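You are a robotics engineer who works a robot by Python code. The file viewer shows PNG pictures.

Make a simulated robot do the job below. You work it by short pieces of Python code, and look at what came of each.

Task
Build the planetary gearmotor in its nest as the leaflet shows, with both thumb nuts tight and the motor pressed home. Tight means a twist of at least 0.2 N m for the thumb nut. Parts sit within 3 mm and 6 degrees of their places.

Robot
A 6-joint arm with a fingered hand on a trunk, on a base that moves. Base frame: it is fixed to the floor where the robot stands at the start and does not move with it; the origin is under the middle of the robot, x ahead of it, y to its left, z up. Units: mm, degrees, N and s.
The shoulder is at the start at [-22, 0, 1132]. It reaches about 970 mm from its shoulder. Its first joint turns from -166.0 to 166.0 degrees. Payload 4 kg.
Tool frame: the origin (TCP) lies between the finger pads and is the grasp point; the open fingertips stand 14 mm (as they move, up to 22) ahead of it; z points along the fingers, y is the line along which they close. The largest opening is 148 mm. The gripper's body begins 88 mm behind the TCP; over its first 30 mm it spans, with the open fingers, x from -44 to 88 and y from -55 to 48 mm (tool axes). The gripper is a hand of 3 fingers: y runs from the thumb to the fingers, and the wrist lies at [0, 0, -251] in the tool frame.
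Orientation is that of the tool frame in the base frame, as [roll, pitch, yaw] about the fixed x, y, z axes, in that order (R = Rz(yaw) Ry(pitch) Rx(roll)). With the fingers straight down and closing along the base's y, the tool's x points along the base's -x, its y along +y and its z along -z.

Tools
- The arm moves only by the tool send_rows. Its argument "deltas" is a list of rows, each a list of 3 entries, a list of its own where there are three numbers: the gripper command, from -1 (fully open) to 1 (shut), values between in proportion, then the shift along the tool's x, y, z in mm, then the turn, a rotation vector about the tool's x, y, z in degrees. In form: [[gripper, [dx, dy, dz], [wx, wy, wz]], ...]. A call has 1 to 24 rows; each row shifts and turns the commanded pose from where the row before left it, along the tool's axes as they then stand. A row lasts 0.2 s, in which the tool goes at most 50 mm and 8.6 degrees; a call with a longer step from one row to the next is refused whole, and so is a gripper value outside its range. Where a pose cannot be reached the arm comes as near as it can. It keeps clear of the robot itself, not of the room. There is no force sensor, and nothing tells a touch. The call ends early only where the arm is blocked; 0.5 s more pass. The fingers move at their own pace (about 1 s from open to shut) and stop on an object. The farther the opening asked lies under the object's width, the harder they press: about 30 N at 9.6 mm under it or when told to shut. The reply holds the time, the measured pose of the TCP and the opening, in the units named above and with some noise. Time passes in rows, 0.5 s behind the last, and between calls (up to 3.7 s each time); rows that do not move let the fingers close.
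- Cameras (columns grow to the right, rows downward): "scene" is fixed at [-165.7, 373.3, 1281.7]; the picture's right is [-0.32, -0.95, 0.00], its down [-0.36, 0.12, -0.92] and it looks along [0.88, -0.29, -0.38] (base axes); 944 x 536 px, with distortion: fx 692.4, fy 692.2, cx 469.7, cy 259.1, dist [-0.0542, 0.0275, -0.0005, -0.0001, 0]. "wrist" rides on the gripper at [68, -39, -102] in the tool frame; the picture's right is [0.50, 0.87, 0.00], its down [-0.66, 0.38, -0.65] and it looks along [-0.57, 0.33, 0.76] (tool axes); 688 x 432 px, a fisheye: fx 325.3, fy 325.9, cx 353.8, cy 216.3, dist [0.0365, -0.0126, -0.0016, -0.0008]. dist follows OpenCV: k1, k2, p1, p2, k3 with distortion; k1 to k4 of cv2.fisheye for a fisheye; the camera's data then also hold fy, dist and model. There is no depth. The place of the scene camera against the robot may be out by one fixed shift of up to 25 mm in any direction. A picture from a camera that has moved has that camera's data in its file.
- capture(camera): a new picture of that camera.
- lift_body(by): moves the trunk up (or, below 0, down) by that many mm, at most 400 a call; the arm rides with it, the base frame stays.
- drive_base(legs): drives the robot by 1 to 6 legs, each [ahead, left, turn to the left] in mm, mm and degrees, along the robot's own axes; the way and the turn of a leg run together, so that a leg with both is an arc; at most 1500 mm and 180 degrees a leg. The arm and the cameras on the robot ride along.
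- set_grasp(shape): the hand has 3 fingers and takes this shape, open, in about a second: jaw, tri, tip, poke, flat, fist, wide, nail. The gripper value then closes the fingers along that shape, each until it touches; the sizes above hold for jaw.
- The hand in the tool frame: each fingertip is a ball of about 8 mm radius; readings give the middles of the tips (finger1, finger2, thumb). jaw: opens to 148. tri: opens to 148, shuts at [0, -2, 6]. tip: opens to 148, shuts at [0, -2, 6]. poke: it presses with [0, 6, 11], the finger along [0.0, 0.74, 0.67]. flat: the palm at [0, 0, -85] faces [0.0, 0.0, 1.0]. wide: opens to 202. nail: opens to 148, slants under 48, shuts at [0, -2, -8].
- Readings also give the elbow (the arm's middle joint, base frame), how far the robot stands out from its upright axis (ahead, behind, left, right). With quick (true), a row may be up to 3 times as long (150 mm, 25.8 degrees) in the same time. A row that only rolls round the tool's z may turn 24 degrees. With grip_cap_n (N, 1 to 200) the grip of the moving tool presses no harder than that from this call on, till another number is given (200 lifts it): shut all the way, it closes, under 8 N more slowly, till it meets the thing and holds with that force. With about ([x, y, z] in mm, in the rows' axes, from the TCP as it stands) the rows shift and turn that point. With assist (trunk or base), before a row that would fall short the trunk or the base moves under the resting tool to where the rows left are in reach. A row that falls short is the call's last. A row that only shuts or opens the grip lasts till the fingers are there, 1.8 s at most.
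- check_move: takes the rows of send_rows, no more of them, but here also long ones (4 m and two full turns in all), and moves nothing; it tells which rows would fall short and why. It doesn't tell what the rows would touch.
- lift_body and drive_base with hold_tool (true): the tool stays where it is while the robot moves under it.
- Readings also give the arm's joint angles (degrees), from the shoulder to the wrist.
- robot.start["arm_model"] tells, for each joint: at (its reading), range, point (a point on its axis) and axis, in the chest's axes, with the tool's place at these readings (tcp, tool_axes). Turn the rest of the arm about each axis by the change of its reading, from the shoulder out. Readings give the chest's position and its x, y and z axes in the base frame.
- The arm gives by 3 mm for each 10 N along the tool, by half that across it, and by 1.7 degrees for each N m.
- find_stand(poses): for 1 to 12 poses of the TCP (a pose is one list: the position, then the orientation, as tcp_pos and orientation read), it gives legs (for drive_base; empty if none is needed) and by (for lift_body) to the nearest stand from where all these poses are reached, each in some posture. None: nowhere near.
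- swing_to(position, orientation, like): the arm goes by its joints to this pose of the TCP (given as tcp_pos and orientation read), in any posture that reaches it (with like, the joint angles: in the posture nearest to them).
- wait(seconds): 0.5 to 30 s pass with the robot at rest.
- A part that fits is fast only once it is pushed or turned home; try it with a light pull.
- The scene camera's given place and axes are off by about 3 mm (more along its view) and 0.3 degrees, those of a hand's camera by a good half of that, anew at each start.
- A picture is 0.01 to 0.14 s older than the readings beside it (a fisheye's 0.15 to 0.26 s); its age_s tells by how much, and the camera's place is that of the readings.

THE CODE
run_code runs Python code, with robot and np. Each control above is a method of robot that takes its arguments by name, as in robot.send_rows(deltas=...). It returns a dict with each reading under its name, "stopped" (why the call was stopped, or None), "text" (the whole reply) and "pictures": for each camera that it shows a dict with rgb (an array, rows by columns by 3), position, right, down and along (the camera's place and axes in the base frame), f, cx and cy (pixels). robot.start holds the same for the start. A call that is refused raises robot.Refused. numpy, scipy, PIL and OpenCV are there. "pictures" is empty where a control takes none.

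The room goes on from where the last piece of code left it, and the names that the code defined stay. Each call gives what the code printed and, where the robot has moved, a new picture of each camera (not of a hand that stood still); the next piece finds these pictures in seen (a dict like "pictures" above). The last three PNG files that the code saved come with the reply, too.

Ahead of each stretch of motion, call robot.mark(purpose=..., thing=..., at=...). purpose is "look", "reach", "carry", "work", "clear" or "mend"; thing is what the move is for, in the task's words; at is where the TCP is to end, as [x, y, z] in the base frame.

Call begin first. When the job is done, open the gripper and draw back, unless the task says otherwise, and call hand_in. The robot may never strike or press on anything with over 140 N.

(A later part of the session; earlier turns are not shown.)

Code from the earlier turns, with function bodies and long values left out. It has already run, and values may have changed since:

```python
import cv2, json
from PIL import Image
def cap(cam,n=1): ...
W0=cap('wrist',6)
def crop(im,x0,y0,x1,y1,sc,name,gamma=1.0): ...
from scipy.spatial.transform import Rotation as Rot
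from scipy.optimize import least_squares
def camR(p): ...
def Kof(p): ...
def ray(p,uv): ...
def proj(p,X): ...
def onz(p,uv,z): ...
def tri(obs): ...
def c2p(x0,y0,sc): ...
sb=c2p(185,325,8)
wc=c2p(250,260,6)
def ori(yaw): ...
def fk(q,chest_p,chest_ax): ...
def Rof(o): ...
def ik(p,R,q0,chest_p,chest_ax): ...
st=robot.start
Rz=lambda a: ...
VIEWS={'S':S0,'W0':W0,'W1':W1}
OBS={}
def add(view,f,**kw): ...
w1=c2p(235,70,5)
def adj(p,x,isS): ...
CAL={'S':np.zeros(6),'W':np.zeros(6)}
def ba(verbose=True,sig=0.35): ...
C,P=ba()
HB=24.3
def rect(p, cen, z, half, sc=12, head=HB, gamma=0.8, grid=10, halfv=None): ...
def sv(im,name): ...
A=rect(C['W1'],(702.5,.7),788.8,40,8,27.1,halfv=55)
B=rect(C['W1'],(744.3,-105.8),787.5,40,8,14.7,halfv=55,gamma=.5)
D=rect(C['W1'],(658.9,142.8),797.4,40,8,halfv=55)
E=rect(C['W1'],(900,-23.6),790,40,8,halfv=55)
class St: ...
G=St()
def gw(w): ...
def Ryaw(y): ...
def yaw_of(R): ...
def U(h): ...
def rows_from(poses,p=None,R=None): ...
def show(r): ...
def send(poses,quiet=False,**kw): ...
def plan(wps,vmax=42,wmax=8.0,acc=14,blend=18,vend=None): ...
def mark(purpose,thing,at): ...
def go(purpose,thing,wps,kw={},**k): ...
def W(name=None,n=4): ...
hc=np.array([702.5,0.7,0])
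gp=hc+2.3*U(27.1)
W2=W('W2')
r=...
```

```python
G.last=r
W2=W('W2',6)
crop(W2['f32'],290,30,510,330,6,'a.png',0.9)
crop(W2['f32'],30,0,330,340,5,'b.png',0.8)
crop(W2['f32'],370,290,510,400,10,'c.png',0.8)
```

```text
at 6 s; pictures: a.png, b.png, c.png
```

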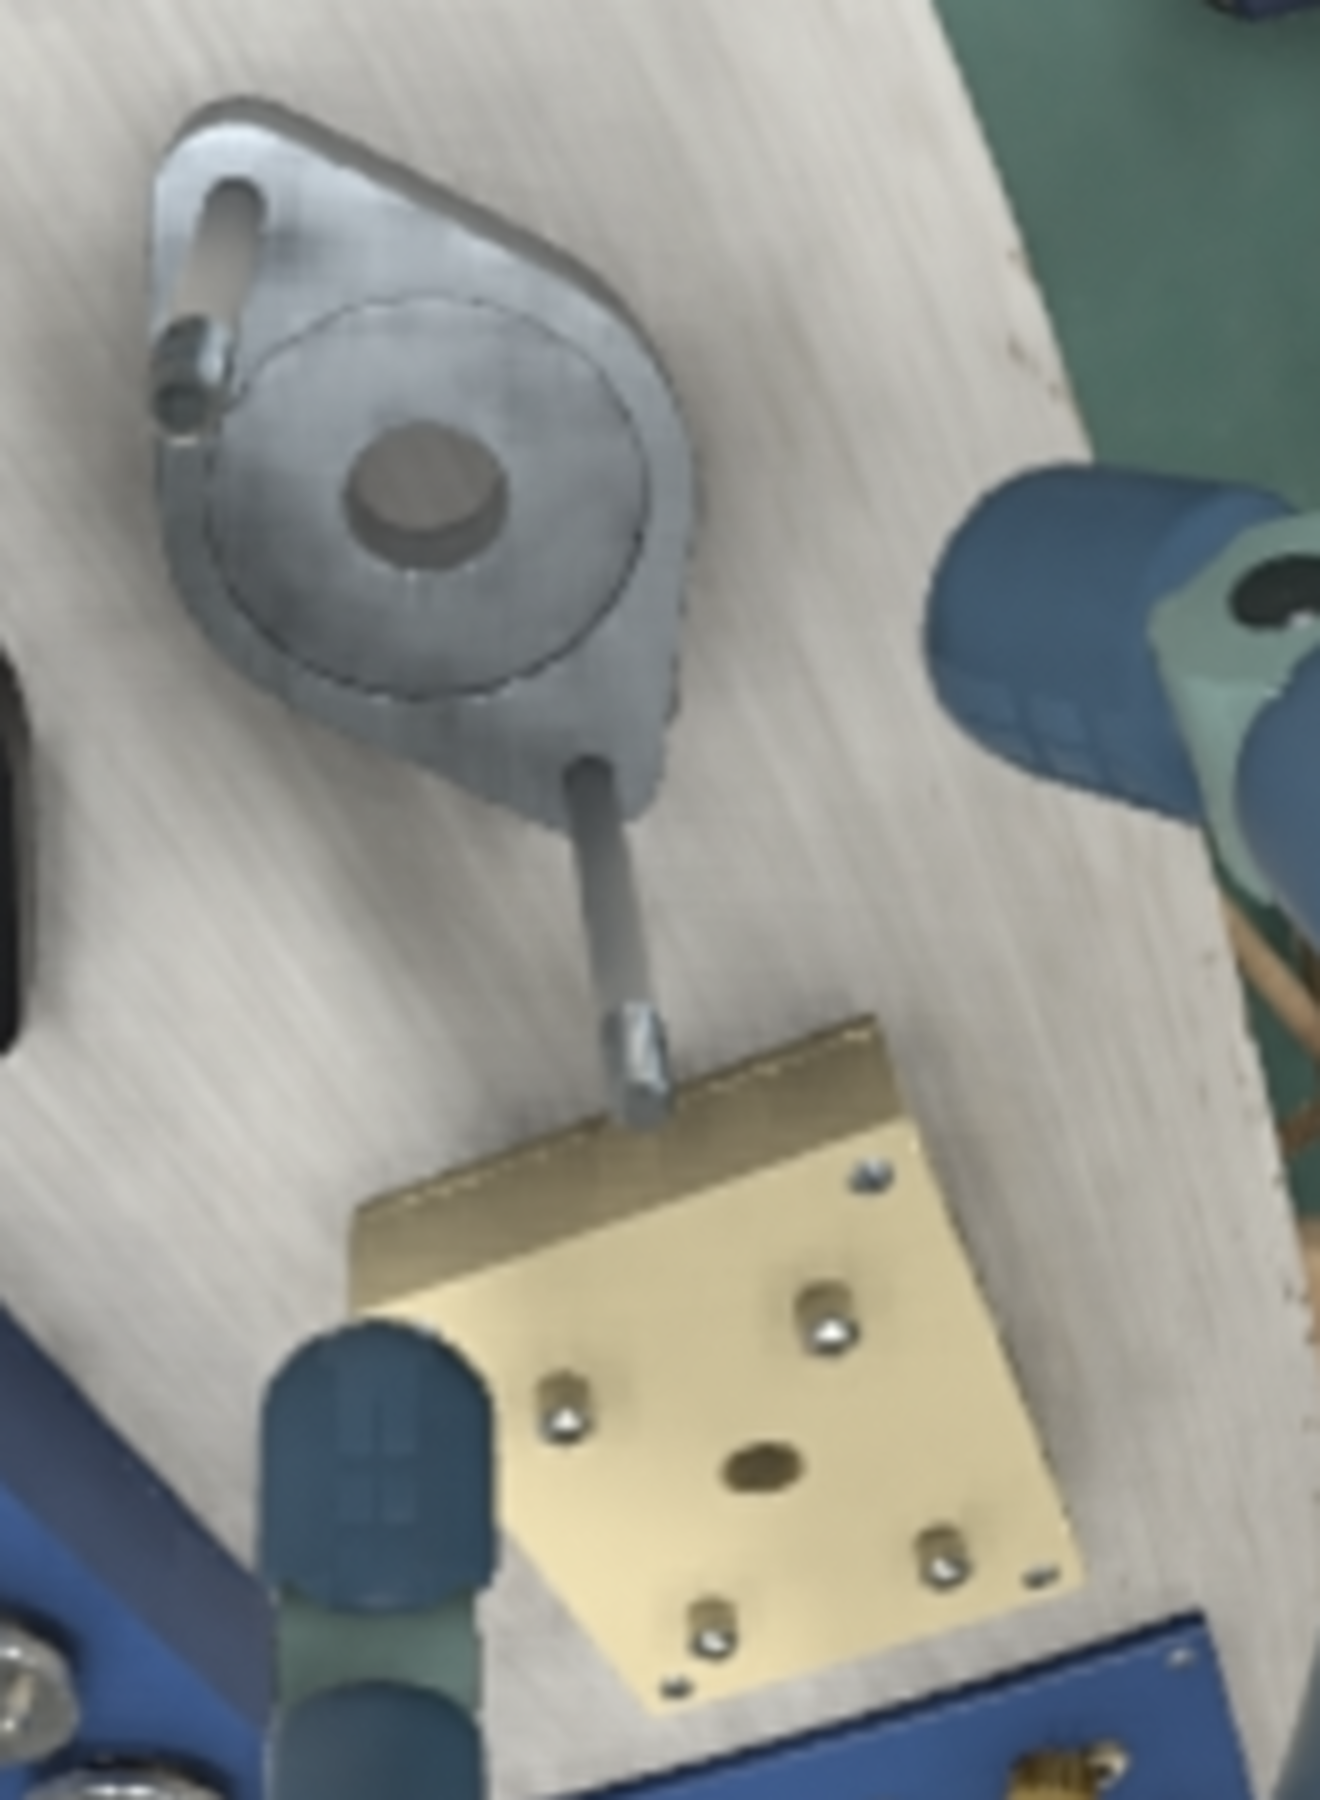

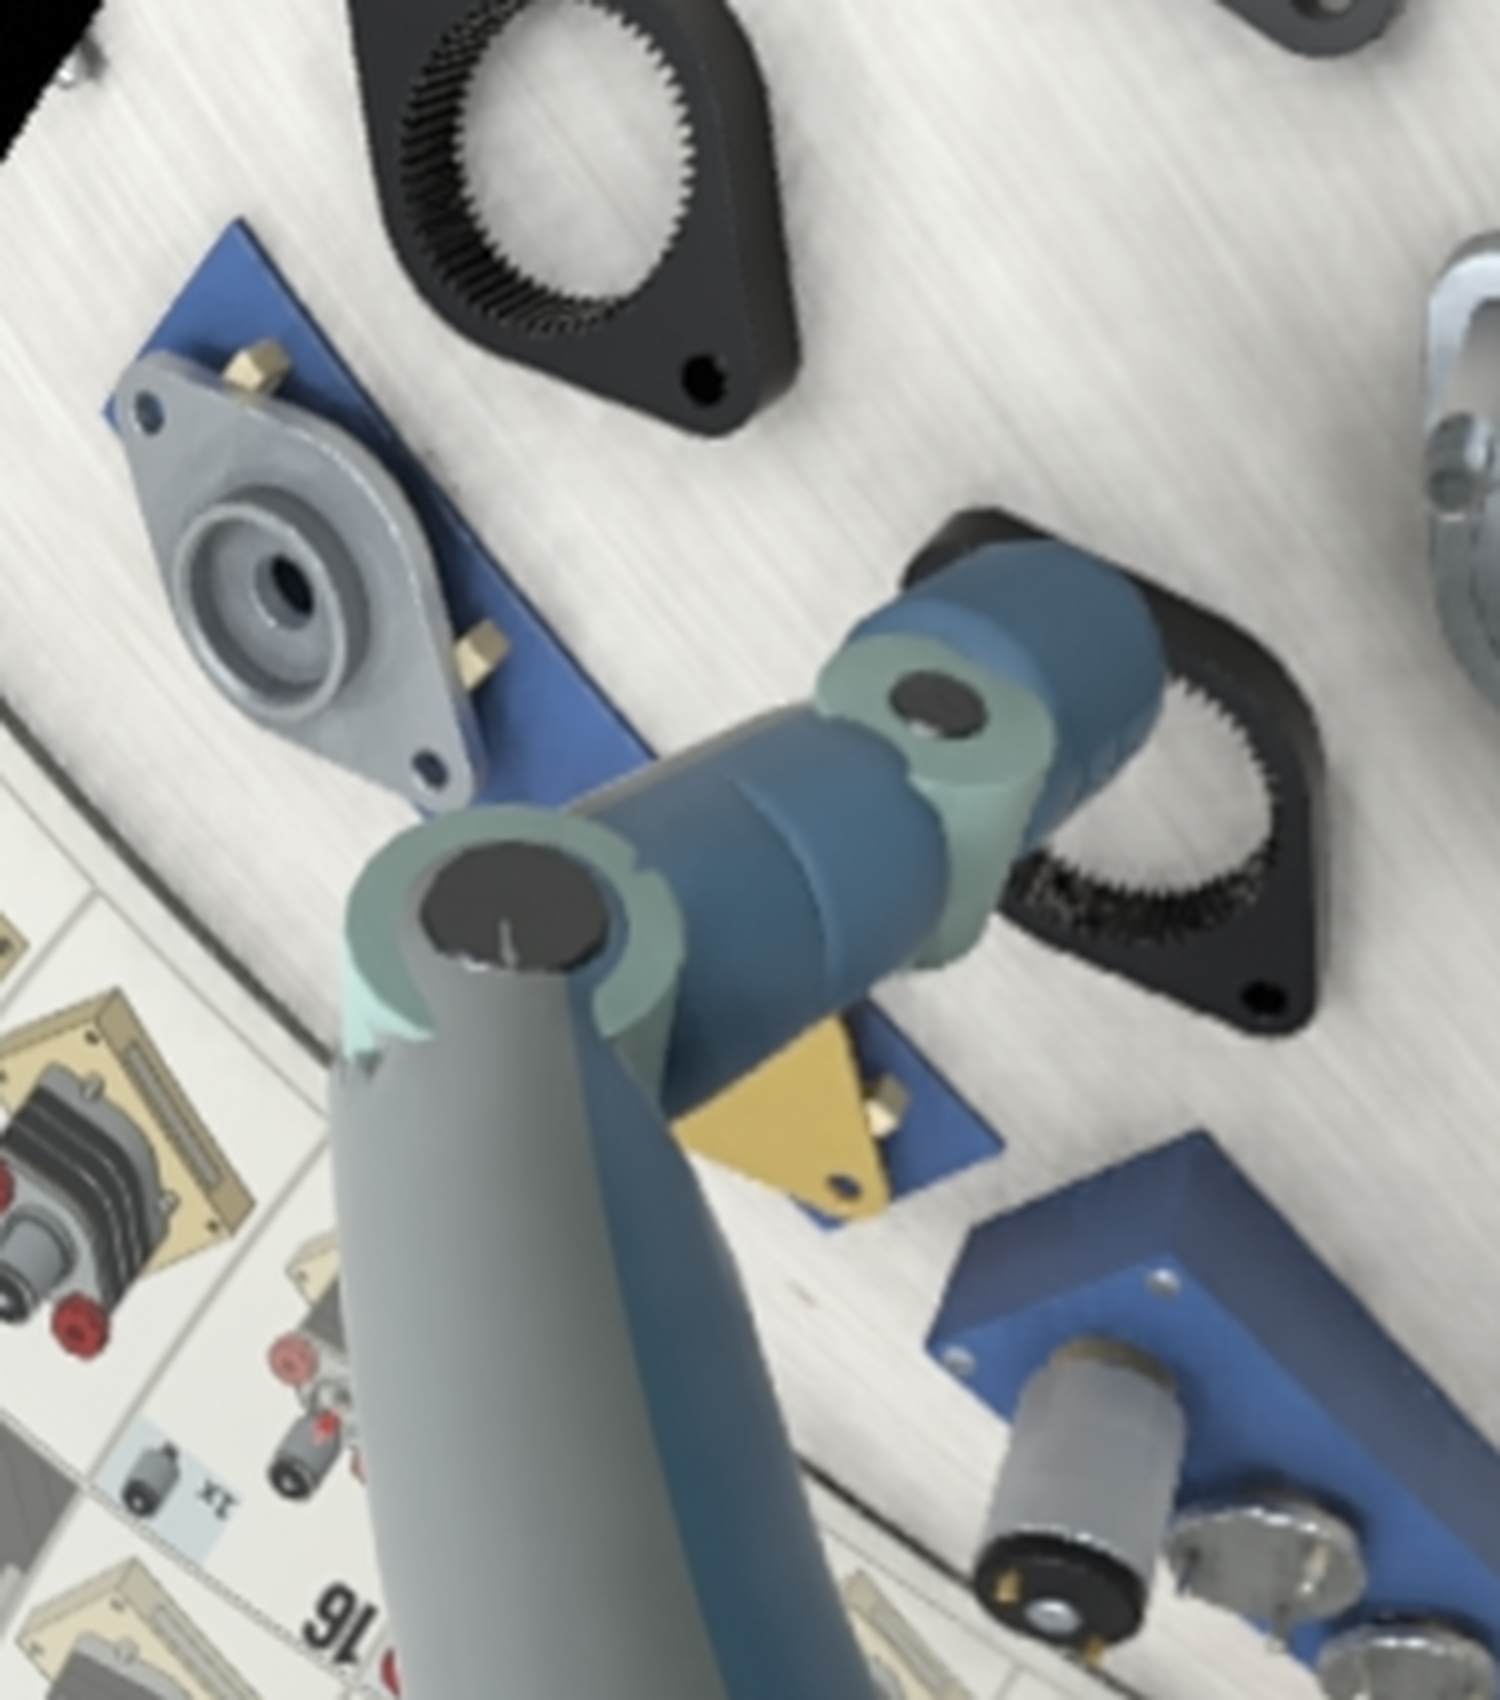

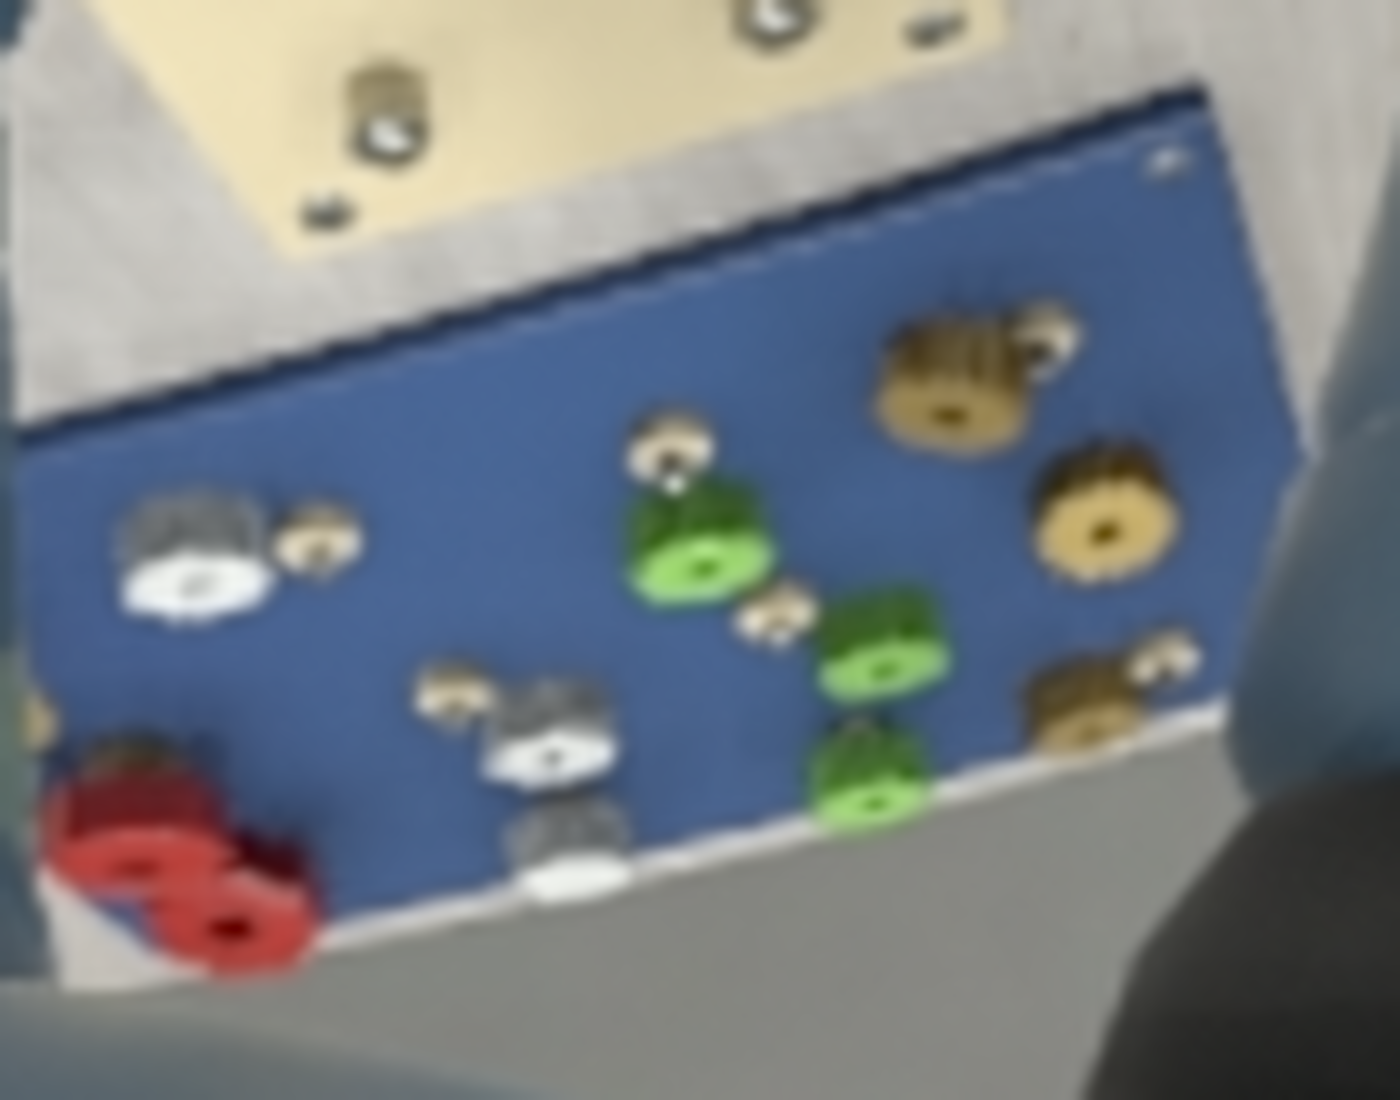

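```python
fa=c2p(290,30,6);fb=c2p(30,0,5);fc=c2p(370,290,10)
add('W2',fa,nh=(762,1467),nsFR=(870,1176),nsFL=(1040,1577),nsBL=(676,1687),nbFR=(875,1014),pFR=(830,1331),pBR=(566,1419),pFL=(945,1567),pBL=(714,1638),
    hc=(426,497),hsR=(235,205),hsL=(589,776),htR=(179,404),htL=(643,1107),matFR=(1180,1656))
add('W2',fb,rBL=(703,378),mR=(148,413),mL=(429,768),gL=(843,1186),rAL=(1264,999),bsFR=(1163,1283),bsBR=(958,1360),mtop=(1052,1610))
add('W2',fc,w3=(198,584),g3=(704,567),b3=(951,415),b2=(1104,531),g2=(882,669),g1=(876,803),b1=(1088,735),w2=(552,757),n1=(232,928),n2=(137,865))
add('S',sb,matFR=(1603,570),g3=(1094,455),b3=(1365,476),b2=(1156,620),g2=(876,603),g1=(607,649),b1=(685,779),w2=(720,478),n1=(432,345),w1=(471,522))
add('W0',wc,matFR=(1491,216),g3=(1532,350))
add('W1',w1,bsBR=(730,981))
C,P=ba()
print('cam corrected',C['W2']['position'],'given',W2['position'])
```

```text
S [16.53 -0.92 -1.83 -0.2   0.05  0.04] W [-0.25 -1.44 -1.18 -0.16  0.19  0.05]
W0 [-0.46 -0.09  1.16  0.01 -0.05 -0.03]
W1 [ 0.29  0.03 -0.29 -0.01 -0.01 -0.  ]
W2 [-0.25 -0.08  0.1  -0.    0.02  0.01]
nh [657.34 140.22 801.39] {'S': 0.2, 'W0': 0.2, 'W1': 0.2, 'W2': 0.2}
nsFL [609.44 171.62 802.  ] {'S': 0.1, 'W0': 0.2, 'W1': 0.1, 'W2': 0.1}
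nsFR [648.9   83.92 801.58] {'S': 0.1, 'W0': 0.4, 'W1': 0.3, 'W2': 0.1}
nsBL [665.85 197.13 801.72] {'S': 0.2, 'W0': 0.5, 'W1': 0.1, 'W2': 0.2}
nsBR [705.19 109.65 801.62] {'S': 0.1, 'W0': 0.1, 'W1': 0.1}
nbFR [645.14  75.3  780.57] {'S': 0.2, 'W0': 0.1, 'W1': 0.5, 'W2': 0.2}
nbFL [601.18 173.88 780.48] {'S': 0.3, 'W0': 0.5}
pFL [628.29 159.27 807.55] {'S': 0.3, 'W1': 0.1, 'W2': 0.2}
pFR [652.51 105.37 807.45] {'S': 0.3, 'W1': 0.2, 'W2': 0.1}
pBL [662.11 174.5  807.33] {'S': 0.3, 'W1': 0.3, 'W2': 0.1}
pBR [686.31 120.52 807.3 ] {'S': 0.5, 'W1': 0.3, 'W2': 0.1}
mtop [795.83 125.24 854.75] {'S': 0.1, 'W0': 0.1, 'W1': 1.0, 'W2': 0.3}
bsFR [780.5  102.19 809.23] {'S': 0.3, 'W0': 0.0, 'W1': 0.5, 'W2': 0.5}
bsFL [709.06 261.34 809.21] {'S': 0.3, 'W1': 0.4}
hc [700.68  -1.13 790.82] {'S': 0.1, 'W1': 0.2, 'W2': 0.1}
hsL [684.18  31.03 793.31] {'S': 0.1, 'W1': 0.2, 'W2': 0.1}
hsR [717.14 -32.82 792.74] {'S': 0.3, 'W1': 0.2, 'W2': 0.2}
htL [684.41  30.91 848.4 ] {'S': 0.5, 'W1': 0.8, 'W2': 0.2}
htR [717.49 -33.3  849.02] {'S': 0.3, 'W1': 0.4, 'W2': 0.1}
rAL [758.97  61.14 792.49] {'S': 0.0, 'W1': 0.2, 'W2': 0.1}
rBL [815.04 -38.78 792.16] {'S': 0.3, 'W1': 0.3, 'W2': 0.2}
rBR [ 847.21 -103.17  791.  ] {'S': 0.3, 'W1': 0.2}
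rCL [732.8  -71.59 791.78] {'S': 0.0, 'W1': 0.0}
rCR [ 751.12 -142.1   791.88] {'S': 0.3, 'W1': 0.2}
gc [855.81  64.23 791.52] {'S': 0.1, 'W1': 0.1}
gR [871.09  31.67 791.27] {'S': 0.3, 'W1': 0.3}
gL [841.14  96.45 791.94] {'S': 0.3, 'W1': 0.0, 'W2': 0.2}
mL [881.45   7.52 794.69] {'S': 0.2, 'W0': 0.4, 'W1': 0.1, 'W2': 0.1}
mR [910.82 -57.65 794.57] {'S': 0.0, 'W0': 0.6, 'W1': 0.1, 'W2': 0.2}
w3 [674.32 293.61 794.92] {'S': 0.1, 'W0': 0.2, 'W1': 0.2, 'W2': 0.1}
bush [702.23 314.51 803.71] {'S': 0.1, 'W0': 0.3, 'W1': 0.2}
n2 [680.16 364.59 804.68] {'S': 0.1, 'W1': 0.3, 'W2': 0.2}
matFR [566.15 224.88 785.86] {'W2': 0.1, 'S': 0.3, 'W0': 0.4}
bsBR [816.27 110.43 818.24] {'W2': 0.2, 'W1': 0.3}
g3 [610.05 298.27 794.9 ] {'W2': 0.1, 'S': 0.1, 'W0': 0.2}
b3 [587.   258.35 797.28] {'W2': 0.2, 'S': 0.2}
b2 [557.54 295.68 796.89] {'W2': 0.1, 'S': 0.1}
g2 [578.31 336.05 795.05] {'W2': 0.1, 'S': 0.1}
g1 [571.28 376.21 799.49] {'W2': 0.1, 'S': 0.1}
b1 [539.74 367.35 795.79] {'W2': 0.2, 'S': 0.2}
w2 [621.8  356.53 795.08] {'W2': 0.0, 'S': 0.0}
n1 [665.18 399.01 802.4 ] {'W2': 0.2, 'S': 0.1}
cam corrected [702.21 -78.37 975.12] given [701.8 -76.5 975.3]
at 6 s; pictures: none, as the robot has not moved
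```

```python
hc=(P['hsL']+P['hsR'])/2; d=P['hsL']-P['hsR']; hh=np.degrees(np.arctan2(d[1],d[0]))-90; print(hc,hh)
tcp_true=C['W2']['position']-G.R@np.array([68,-39.5,-102]); print('tcp by cam',tcp_true,'cmd',G.p)
gp=hc+2.3*U(hh)-(tcp_true-G.p); gp[2]=801
r=go('reach','output housing',[dict(p=gp,yaw=210+hh,v=30)])
W3=W('W3',4); print(W3['position']-G.R@[68,-39,-102])
crop(W3['f32'],200,40,520,360,5,'a.png',0.9)
```

```text
[700.66  -0.9  793.03] 27.30069520938818
tcp by cam [705.98   0.18 873.12] cmd [704.55   1.75 872.  ]
t 7.0 tcp [700.2   1.3 802.7] cmd [701.28   1.73 801.  ] err [-1.08 -0.43  1.7 ] rot err [-0.25  0.16 -0.  ] yaw 237.3 w 81.5 stopped None
   tips [[41.8, 23.7, 6.2], [-41.8, 24.0, 5.5], [-0.1, -49.0, 5.6]] q [12.5, 39.1, 0.0, 113.8, 4.1, 20.3, -138.7]
[701.92   0.99 803.2 ]
at 7 s; pictures: scene, wrist, a.png
```

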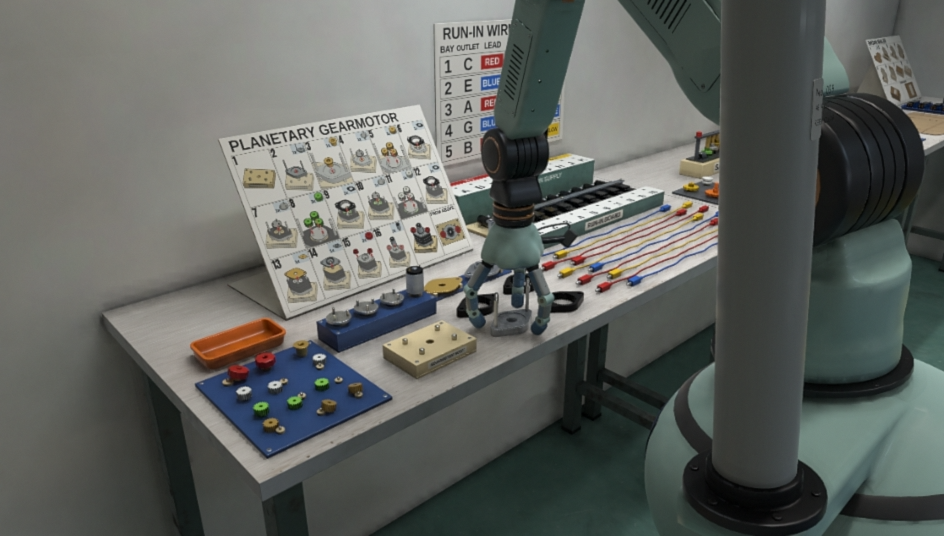

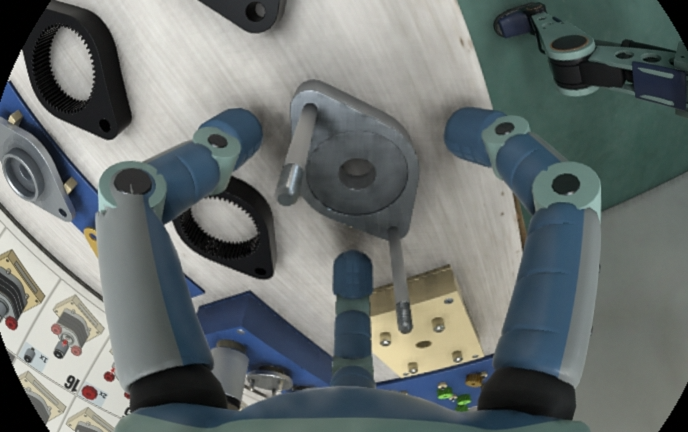

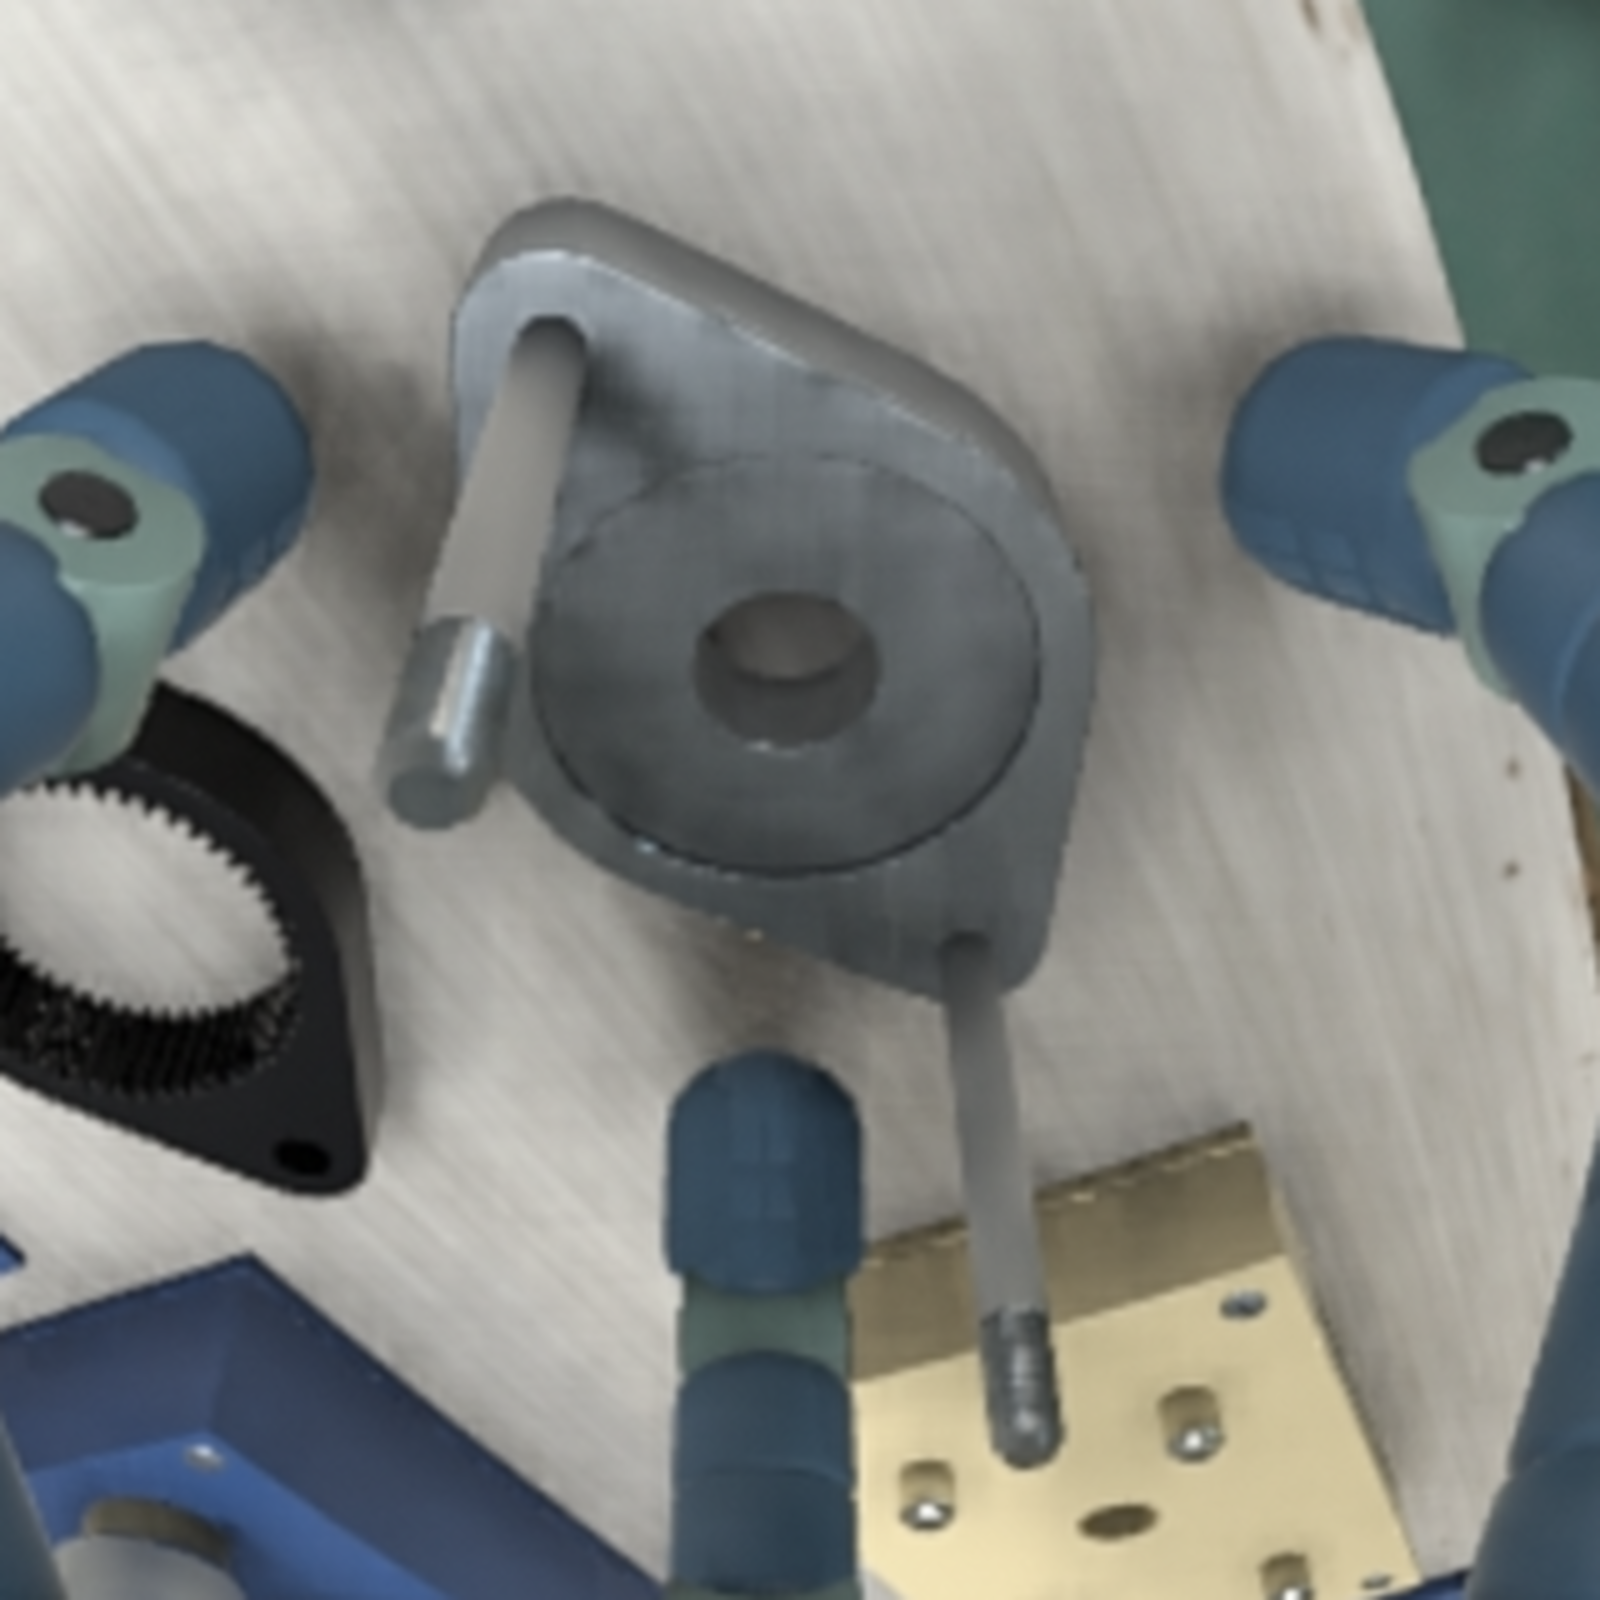

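```python
old=W3
r=robot.wait(seconds=0.5);G.last=r;show(r)
W3=W('W3',4); print(W3['position']-G.R@[68,-39,-102])
g0=cv2.cvtColor(old['f32'],cv2.COLOR_RGB2GRAY)[70:250,280:430];g1=cv2.cvtColor(W3['f32'],cv2.COLOR_RGB2GRAY)[70:250,280:430]
print(cv2.phaseCorrelate(g0,g1))
crop(W3['f32'],200,40,520,400,5,'a.png',0.9)
crop(W3['f32'],0,0,300,240,5,'b.png',0.7)
```

```text
t 7.5 tcp [700.1   1.1 803. ] cmd [701.28   1.73 801.  ] err [-1.18 -0.63  2.  ] rot err [-0.22  0.02 -0.  ] yaw 237.3 w 81.5 stopped None
   tips [[41.8, 23.7, 6.2], [-41.8, 24.0, 5.5], [-0.1, -49.0, 5.6]] q [12.5, 39.0, 0.0, 113.9, 4.1, 20.2, -138.7]
[701.72   0.79 803.5 ]
((-5.30193199514558, 4.124494766889427), 0.28047307791533294)
at 7 s; pictures: scene, wrist, a.png, b.png
```

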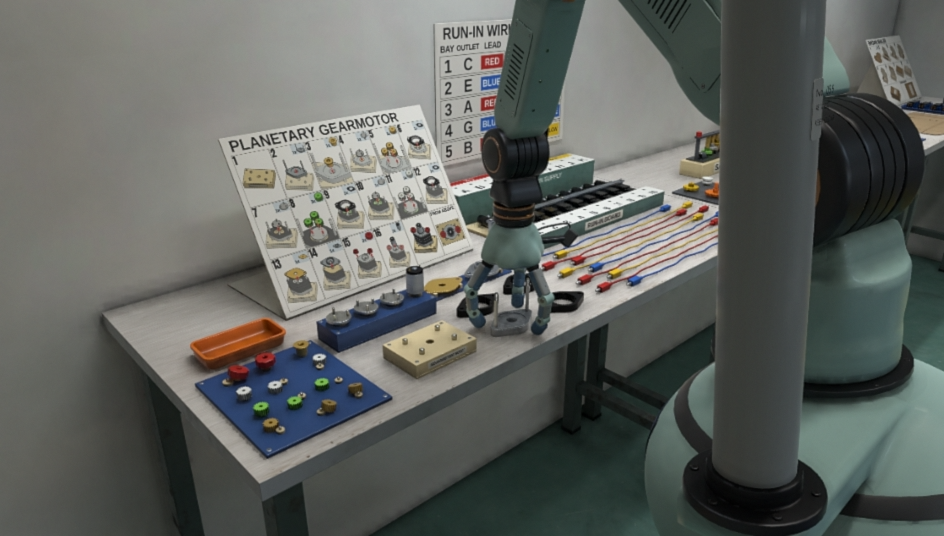

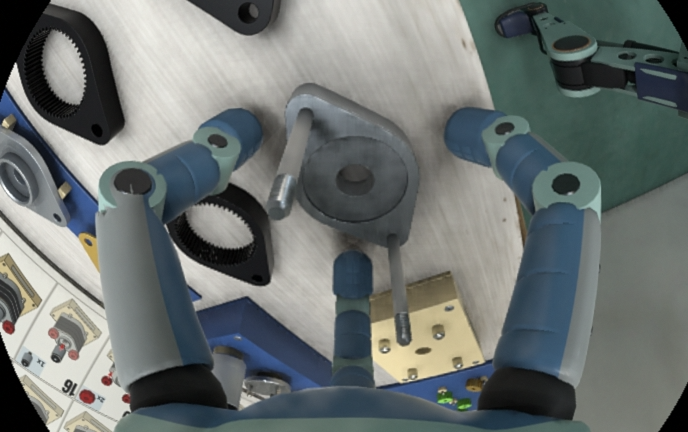

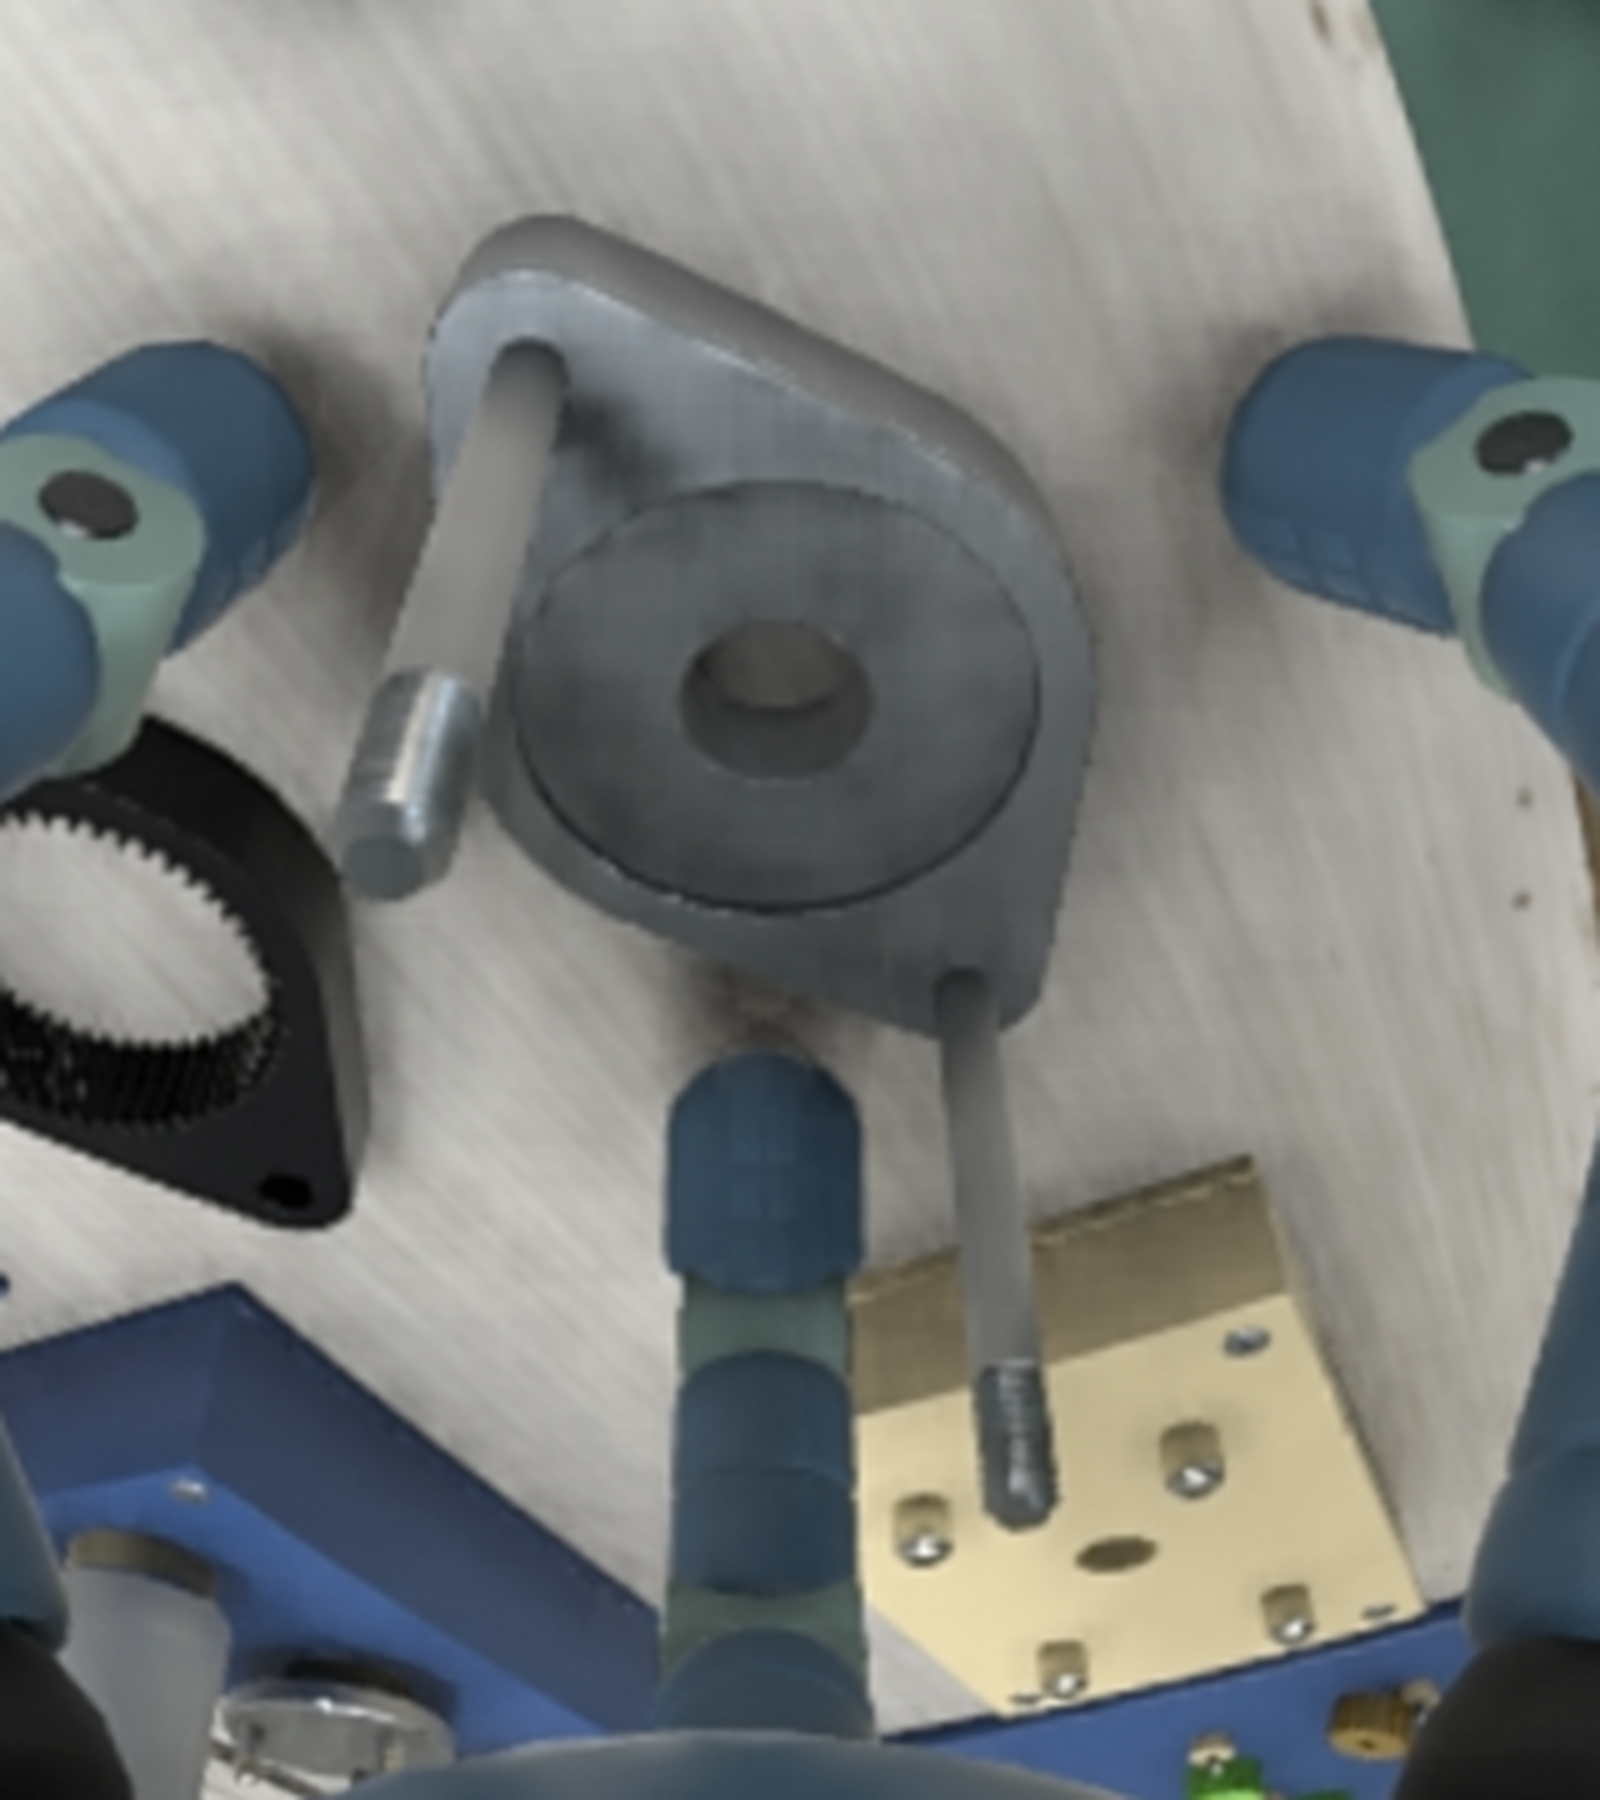

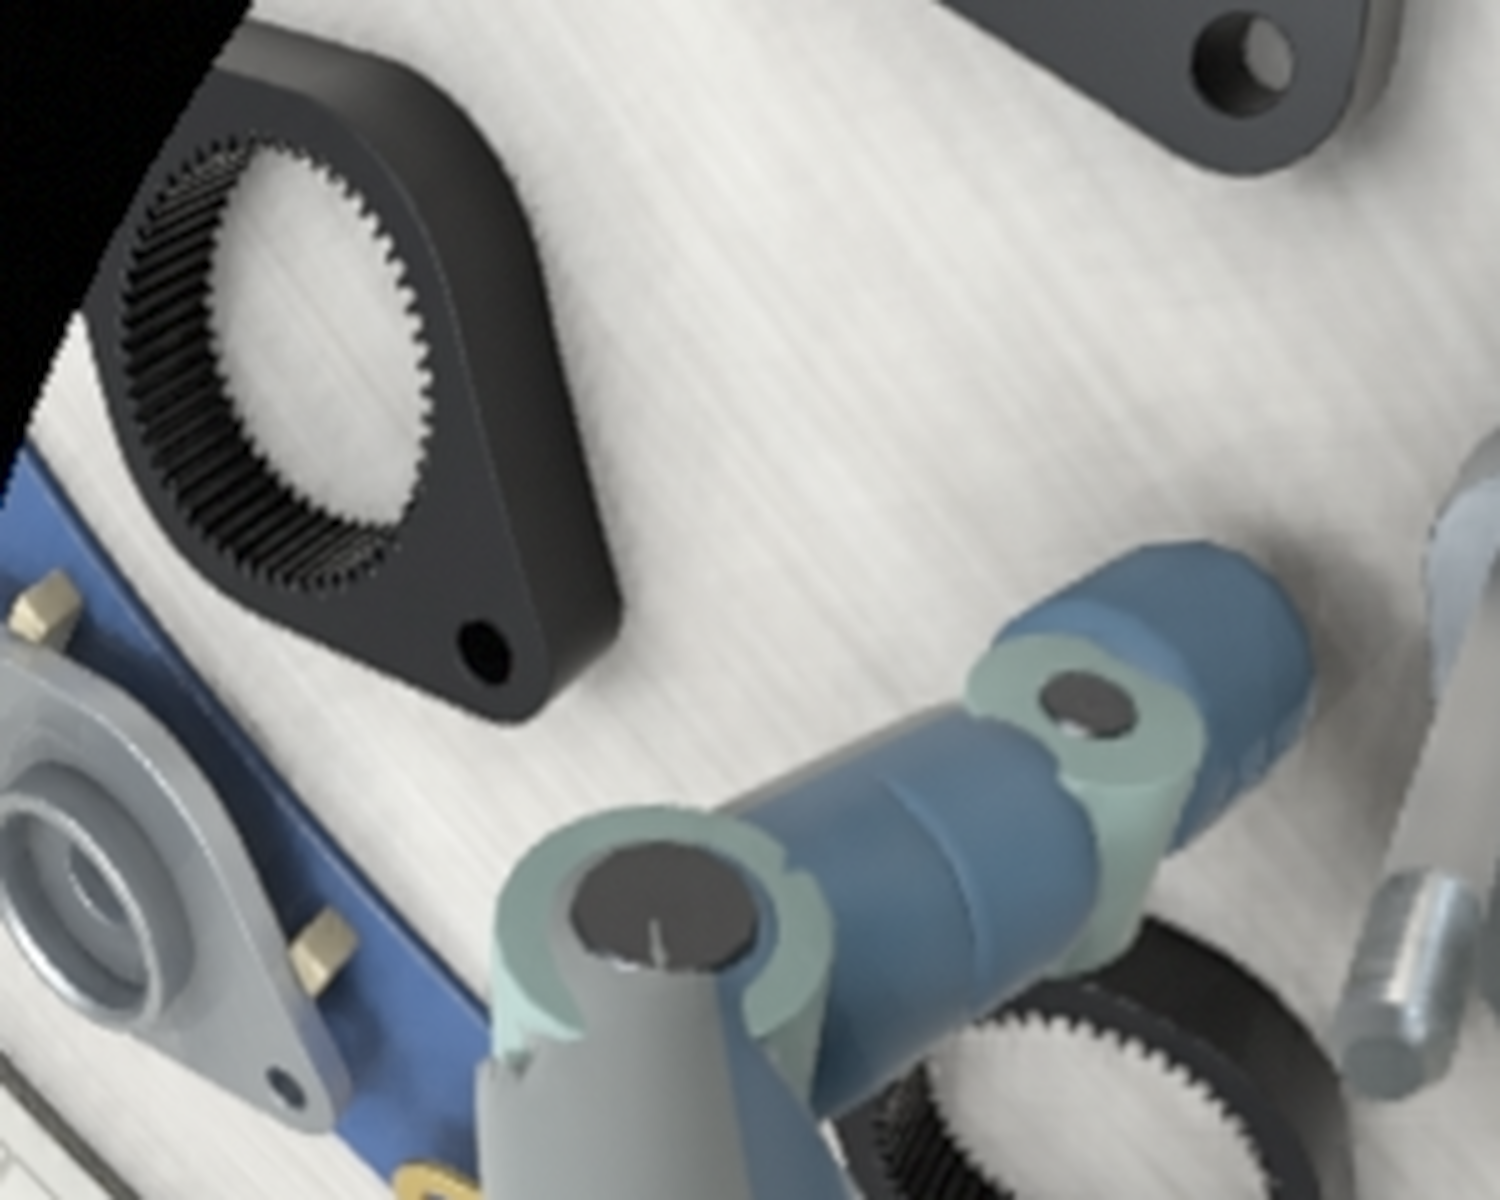

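```python
fa=c2p(200,40,5);fb=c2p(0,0,5)
add('W3',fa,hc=(776,701),hsR=(527,372),hsL=(964,988),htR=(381,864),nh=(1116,1554),nsFR=(1246,1340),nsFL=(1379,1611),nsBL=(1027,1698),nbFR=(1250,1157),
    pFR=(1194,1474),pBR=(924,1546),pFL=(1292,1627),pBL=(1065,1682),rAL=(286,1191),bsFR=(189,1491),b3=(1372,1744))
add('W3',fb,rCL=(1243,64),rBL=(485,654),mL=(287,1088))
OBS.pop('bsBR')
POSESIG={'W0':2,'W1':10}
def ba(verbose=True,sig=0.3,only=None):
    names=[k for k,v in OBS.items() if len(v)>=2]; wv=[v for v in VIEWS if v[0]!='S' and any(v in OBS[k] for k in names)]
    def cams(x):
        C={}
        for v in VIEWS:
            if v[0]=='S': C[v]=adj(VIEWS[v],x[:6],1)
            elif v in wv: C[v]=adj(adj(VIEWS[v],x[6:12],0),x[12+6*wv.index(v):18+6*wv.index(v)],0)
        return C
    n0=12+6*len(wv)
    x0=np.r_[CAL['S'],CAL['W'],np.zeros(6*len(wv))]
    C=cams(x0)
    x0=np.r_[x0,np.concatenate([tri([(C[v],uv) for v,uv in OBS[k].items()])[0] for k in names])]
    byv={v:[(i,OBS[k][v]) for i,k in enumerate(names) if v in OBS[k]] for v in C}
    def f(x):
        C=cams(x);P=x[n0:].reshape(-1,3);res=[]
        for v,l in byv.items():
            if l: res.append(((proj(C[v],P[[i for i,_ in l]])-np.array([u for _,u in l]))/sig).ravel())
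        res+= [x[:3]/14,x[3:6]/0.3,x[6:9]/1.5,x[9:12]/0.2]
        for j,v in enumerate(wv):
            s=POSESIG.get(v,1)
            res+=[x[12+6*j:15+6*j]/(0.4*s),x[15+6*j:18+6*j]/(0.05*s)]
        return np.concatenate(res)
    s=least_squares(f,x0,loss='soft_l1',f_scale=2,x_scale='jac')
    x=s.x;C=cams(x);P=dict(zip(names,x[n0:].reshape(-1,3)))
    CAL['S']=x[:6];CAL['W']=x[6:12]
    if verbose:
        print('S',x[:6],'W',x[6:12],'cost',s.cost); 
        for j,v in enumerate(wv): print(v,camR(VIEWS[v])@x[12+6*j:15+6*j],x[15+6*j:18+6*j])
        for k in names:
            if only is None or k in only: print(k,P[k],{v:round(float(np.linalg.norm(proj(C[v],P[k])[0]-uv)),1) for v,uv in OBS[k].items()})
    return C,P
C,P=ba()
```

```text
S [16.16 -1.9  -4.06 -0.23  0.02 -0.06] W [ 0.58 -0.12 -0.06 -0.06  0.07  0.02] cost 46.58980877986471
W0 [ 0.11  0.18 -0.26] [-0.03  0.01 -0.05]
W1 [-3.87  0.5   1.82] [-0.08 -0.33 -0.04]
W2 [ 0.03 -0.27  0.42] [ 0.   -0.02  0.03]
W3 [-0.01  0.22 -0.36] [ 0.    0.03 -0.02]
nh [657.34 141.18 801.57] {'S': 0.1, 'W0': 0.2, 'W1': 0.2, 'W2': 0.2, 'W3': 0.2}
nsFL [609.41 172.47 802.04] {'S': 0.1, 'W0': 0.2, 'W1': 0.1, 'W2': 0.1, 'W3': 0.1}
nsFR [648.6   84.79 801.95] {'S': 0.1, 'W0': 0.3, 'W1': 0.2, 'W2': 0.1, 'W3': 0.2}
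nsBL [665.89 198.11 801.66] {'S': 0.2, 'W0': 0.4, 'W1': 0.2, 'W2': 0.1, 'W3': 0.1}
nsBR [705.   110.6  801.92] {'S': 0.1, 'W0': 0.1, 'W1': 0.1}
nbFR [645.1   76.28 780.88] {'S': 0.3, 'W0': 0.1, 'W1': 0.4, 'W2': 0.3, 'W3': 0.3}
nbFL [601.16 174.71 780.53] {'S': 0.3, 'W0': 0.5}
pFL [628.18 160.13 807.86] {'S': 0.3, 'W1': 0.1, 'W2': 0.3, 'W3': 0.2}
pFR [652.38 106.34 807.76] {'S': 0.3, 'W1': 0.3, 'W2': 0.1, 'W3': 0.1}
pBL [662.1  175.44 807.6 ] {'S': 0.2, 'W1': 0.3, 'W2': 0.2, 'W3': 0.2}
pBR [686.18 121.43 807.83] {'S': 0.4, 'W1': 0.4, 'W2': 0.3, 'W3': 0.2}
mtop [795.57 126.41 855.06] {'S': 0.2, 'W0': 0.2, 'W1': 0.8, 'W2': 0.3}
bsFR [780.39 103.19 809.67] {'S': 0.4, 'W0': 0.2, 'W1': 0.5, 'W2': 0.3, 'W3': 0.2}
bsFL [709.46 262.48 808.91] {'S': 0.3, 'W1': 0.4}
hc [700.13  -0.14 791.47] {'S': 0.1, 'W1': 0.2, 'W2': 0.2, 'W3': 0.2}
hsL [683.64  31.97 793.99] {'S': 0.1, 'W1': 0.2, 'W2': 0.3, 'W3': 0.3}
hsR [716.79 -31.83 793.44] {'S': 0.3, 'W1': 0.5, 'W2': 0.2, 'W3': 0.3}
htL [683.91  31.96 848.98] {'S': 0.5, 'W1': 0.6, 'W2': 0.1}
htR [716.73 -32.19 849.99] {'S': 0.3, 'W1': 0.3, 'W2': 0.2, 'W3': 0.1}
rAL [758.72  62.21 792.66] {'S': 0.1, 'W1': 0.2, 'W2': 0.1, 'W3': 0.2}
rBL [814.77 -37.84 792.67] {'S': 0.3, 'W1': 0.3, 'W2': 0.2, 'W3': 0.0}
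rBR [ 847.33 -102.45  791.35] {'S': 0.2, 'W1': 0.2}
rCL [731.88 -70.89 792.67] {'S': 0.2, 'W1': 0.2, 'W3': 0.1}
rCR [ 750.29 -141.3   792.76] {'S': 0.1, 'W1': 0.1}
gc [856.21  65.3  791.7 ] {'S': 0.2, 'W1': 0.1}
gR [871.56  32.7  791.47] {'S': 0.2, 'W1': 0.2}
gL [841.23  97.61 792.14] {'S': 0.3, 'W1': 0.2, 'W2': 0.1}
mL [881.83   8.65 794.76] {'S': 0.3, 'W0': 0.4, 'W1': 0.1, 'W2': 0.1, 'W3': 0.0}
mR [911.53 -56.78 794.61] {'S': 0.1, 'W0': 0.4, 'W1': 0.1, 'W2': 0.3}
w3 [674.57 294.75 794.59] {'S': 0.1, 'W0': 0.2, 'W1': 0.1, 'W2': 0.2}
bush [702.82 315.78 803.17] {'S': 0.1, 'W0': 0.4, 'W1': 0.2}
n2 [680.56 365.91 804.12] {'S': 0.1, 'W1': 0.1, 'W2': 0.1}
matFR [566.3  225.79 785.73] {'W2': 0.2, 'S': 0.4, 'W0': 0.4}
g3 [610.21 299.37 794.58] {'W2': 0.1, 'S': 0.1, 'W0': 0.2}
b3 [586.9  259.29 797.08] {'W2': 0.3, 'S': 0.1, 'W3': 0.2}
b2 [557.76 296.7  796.52] {'W2': 0.1, 'S': 0.1}
g2 [578.54 337.2  794.58] {'W2': 0.1, 'S': 0.1}
g1 [571.56 377.48 798.9 ] {'W2': 0.1, 'S': 0.1}
b1 [540.05 368.55 795.17] {'W2': 0.2, 'S': 0.2}
w2 [622.02 357.79 794.6 ] {'W2': 0.0, 'S': 0.0}
n1 [665.44 400.45 801.85] {'W2': 0.2, 'S': 0.2}
at 7 s; pictures: none, as the robot has not moved
```

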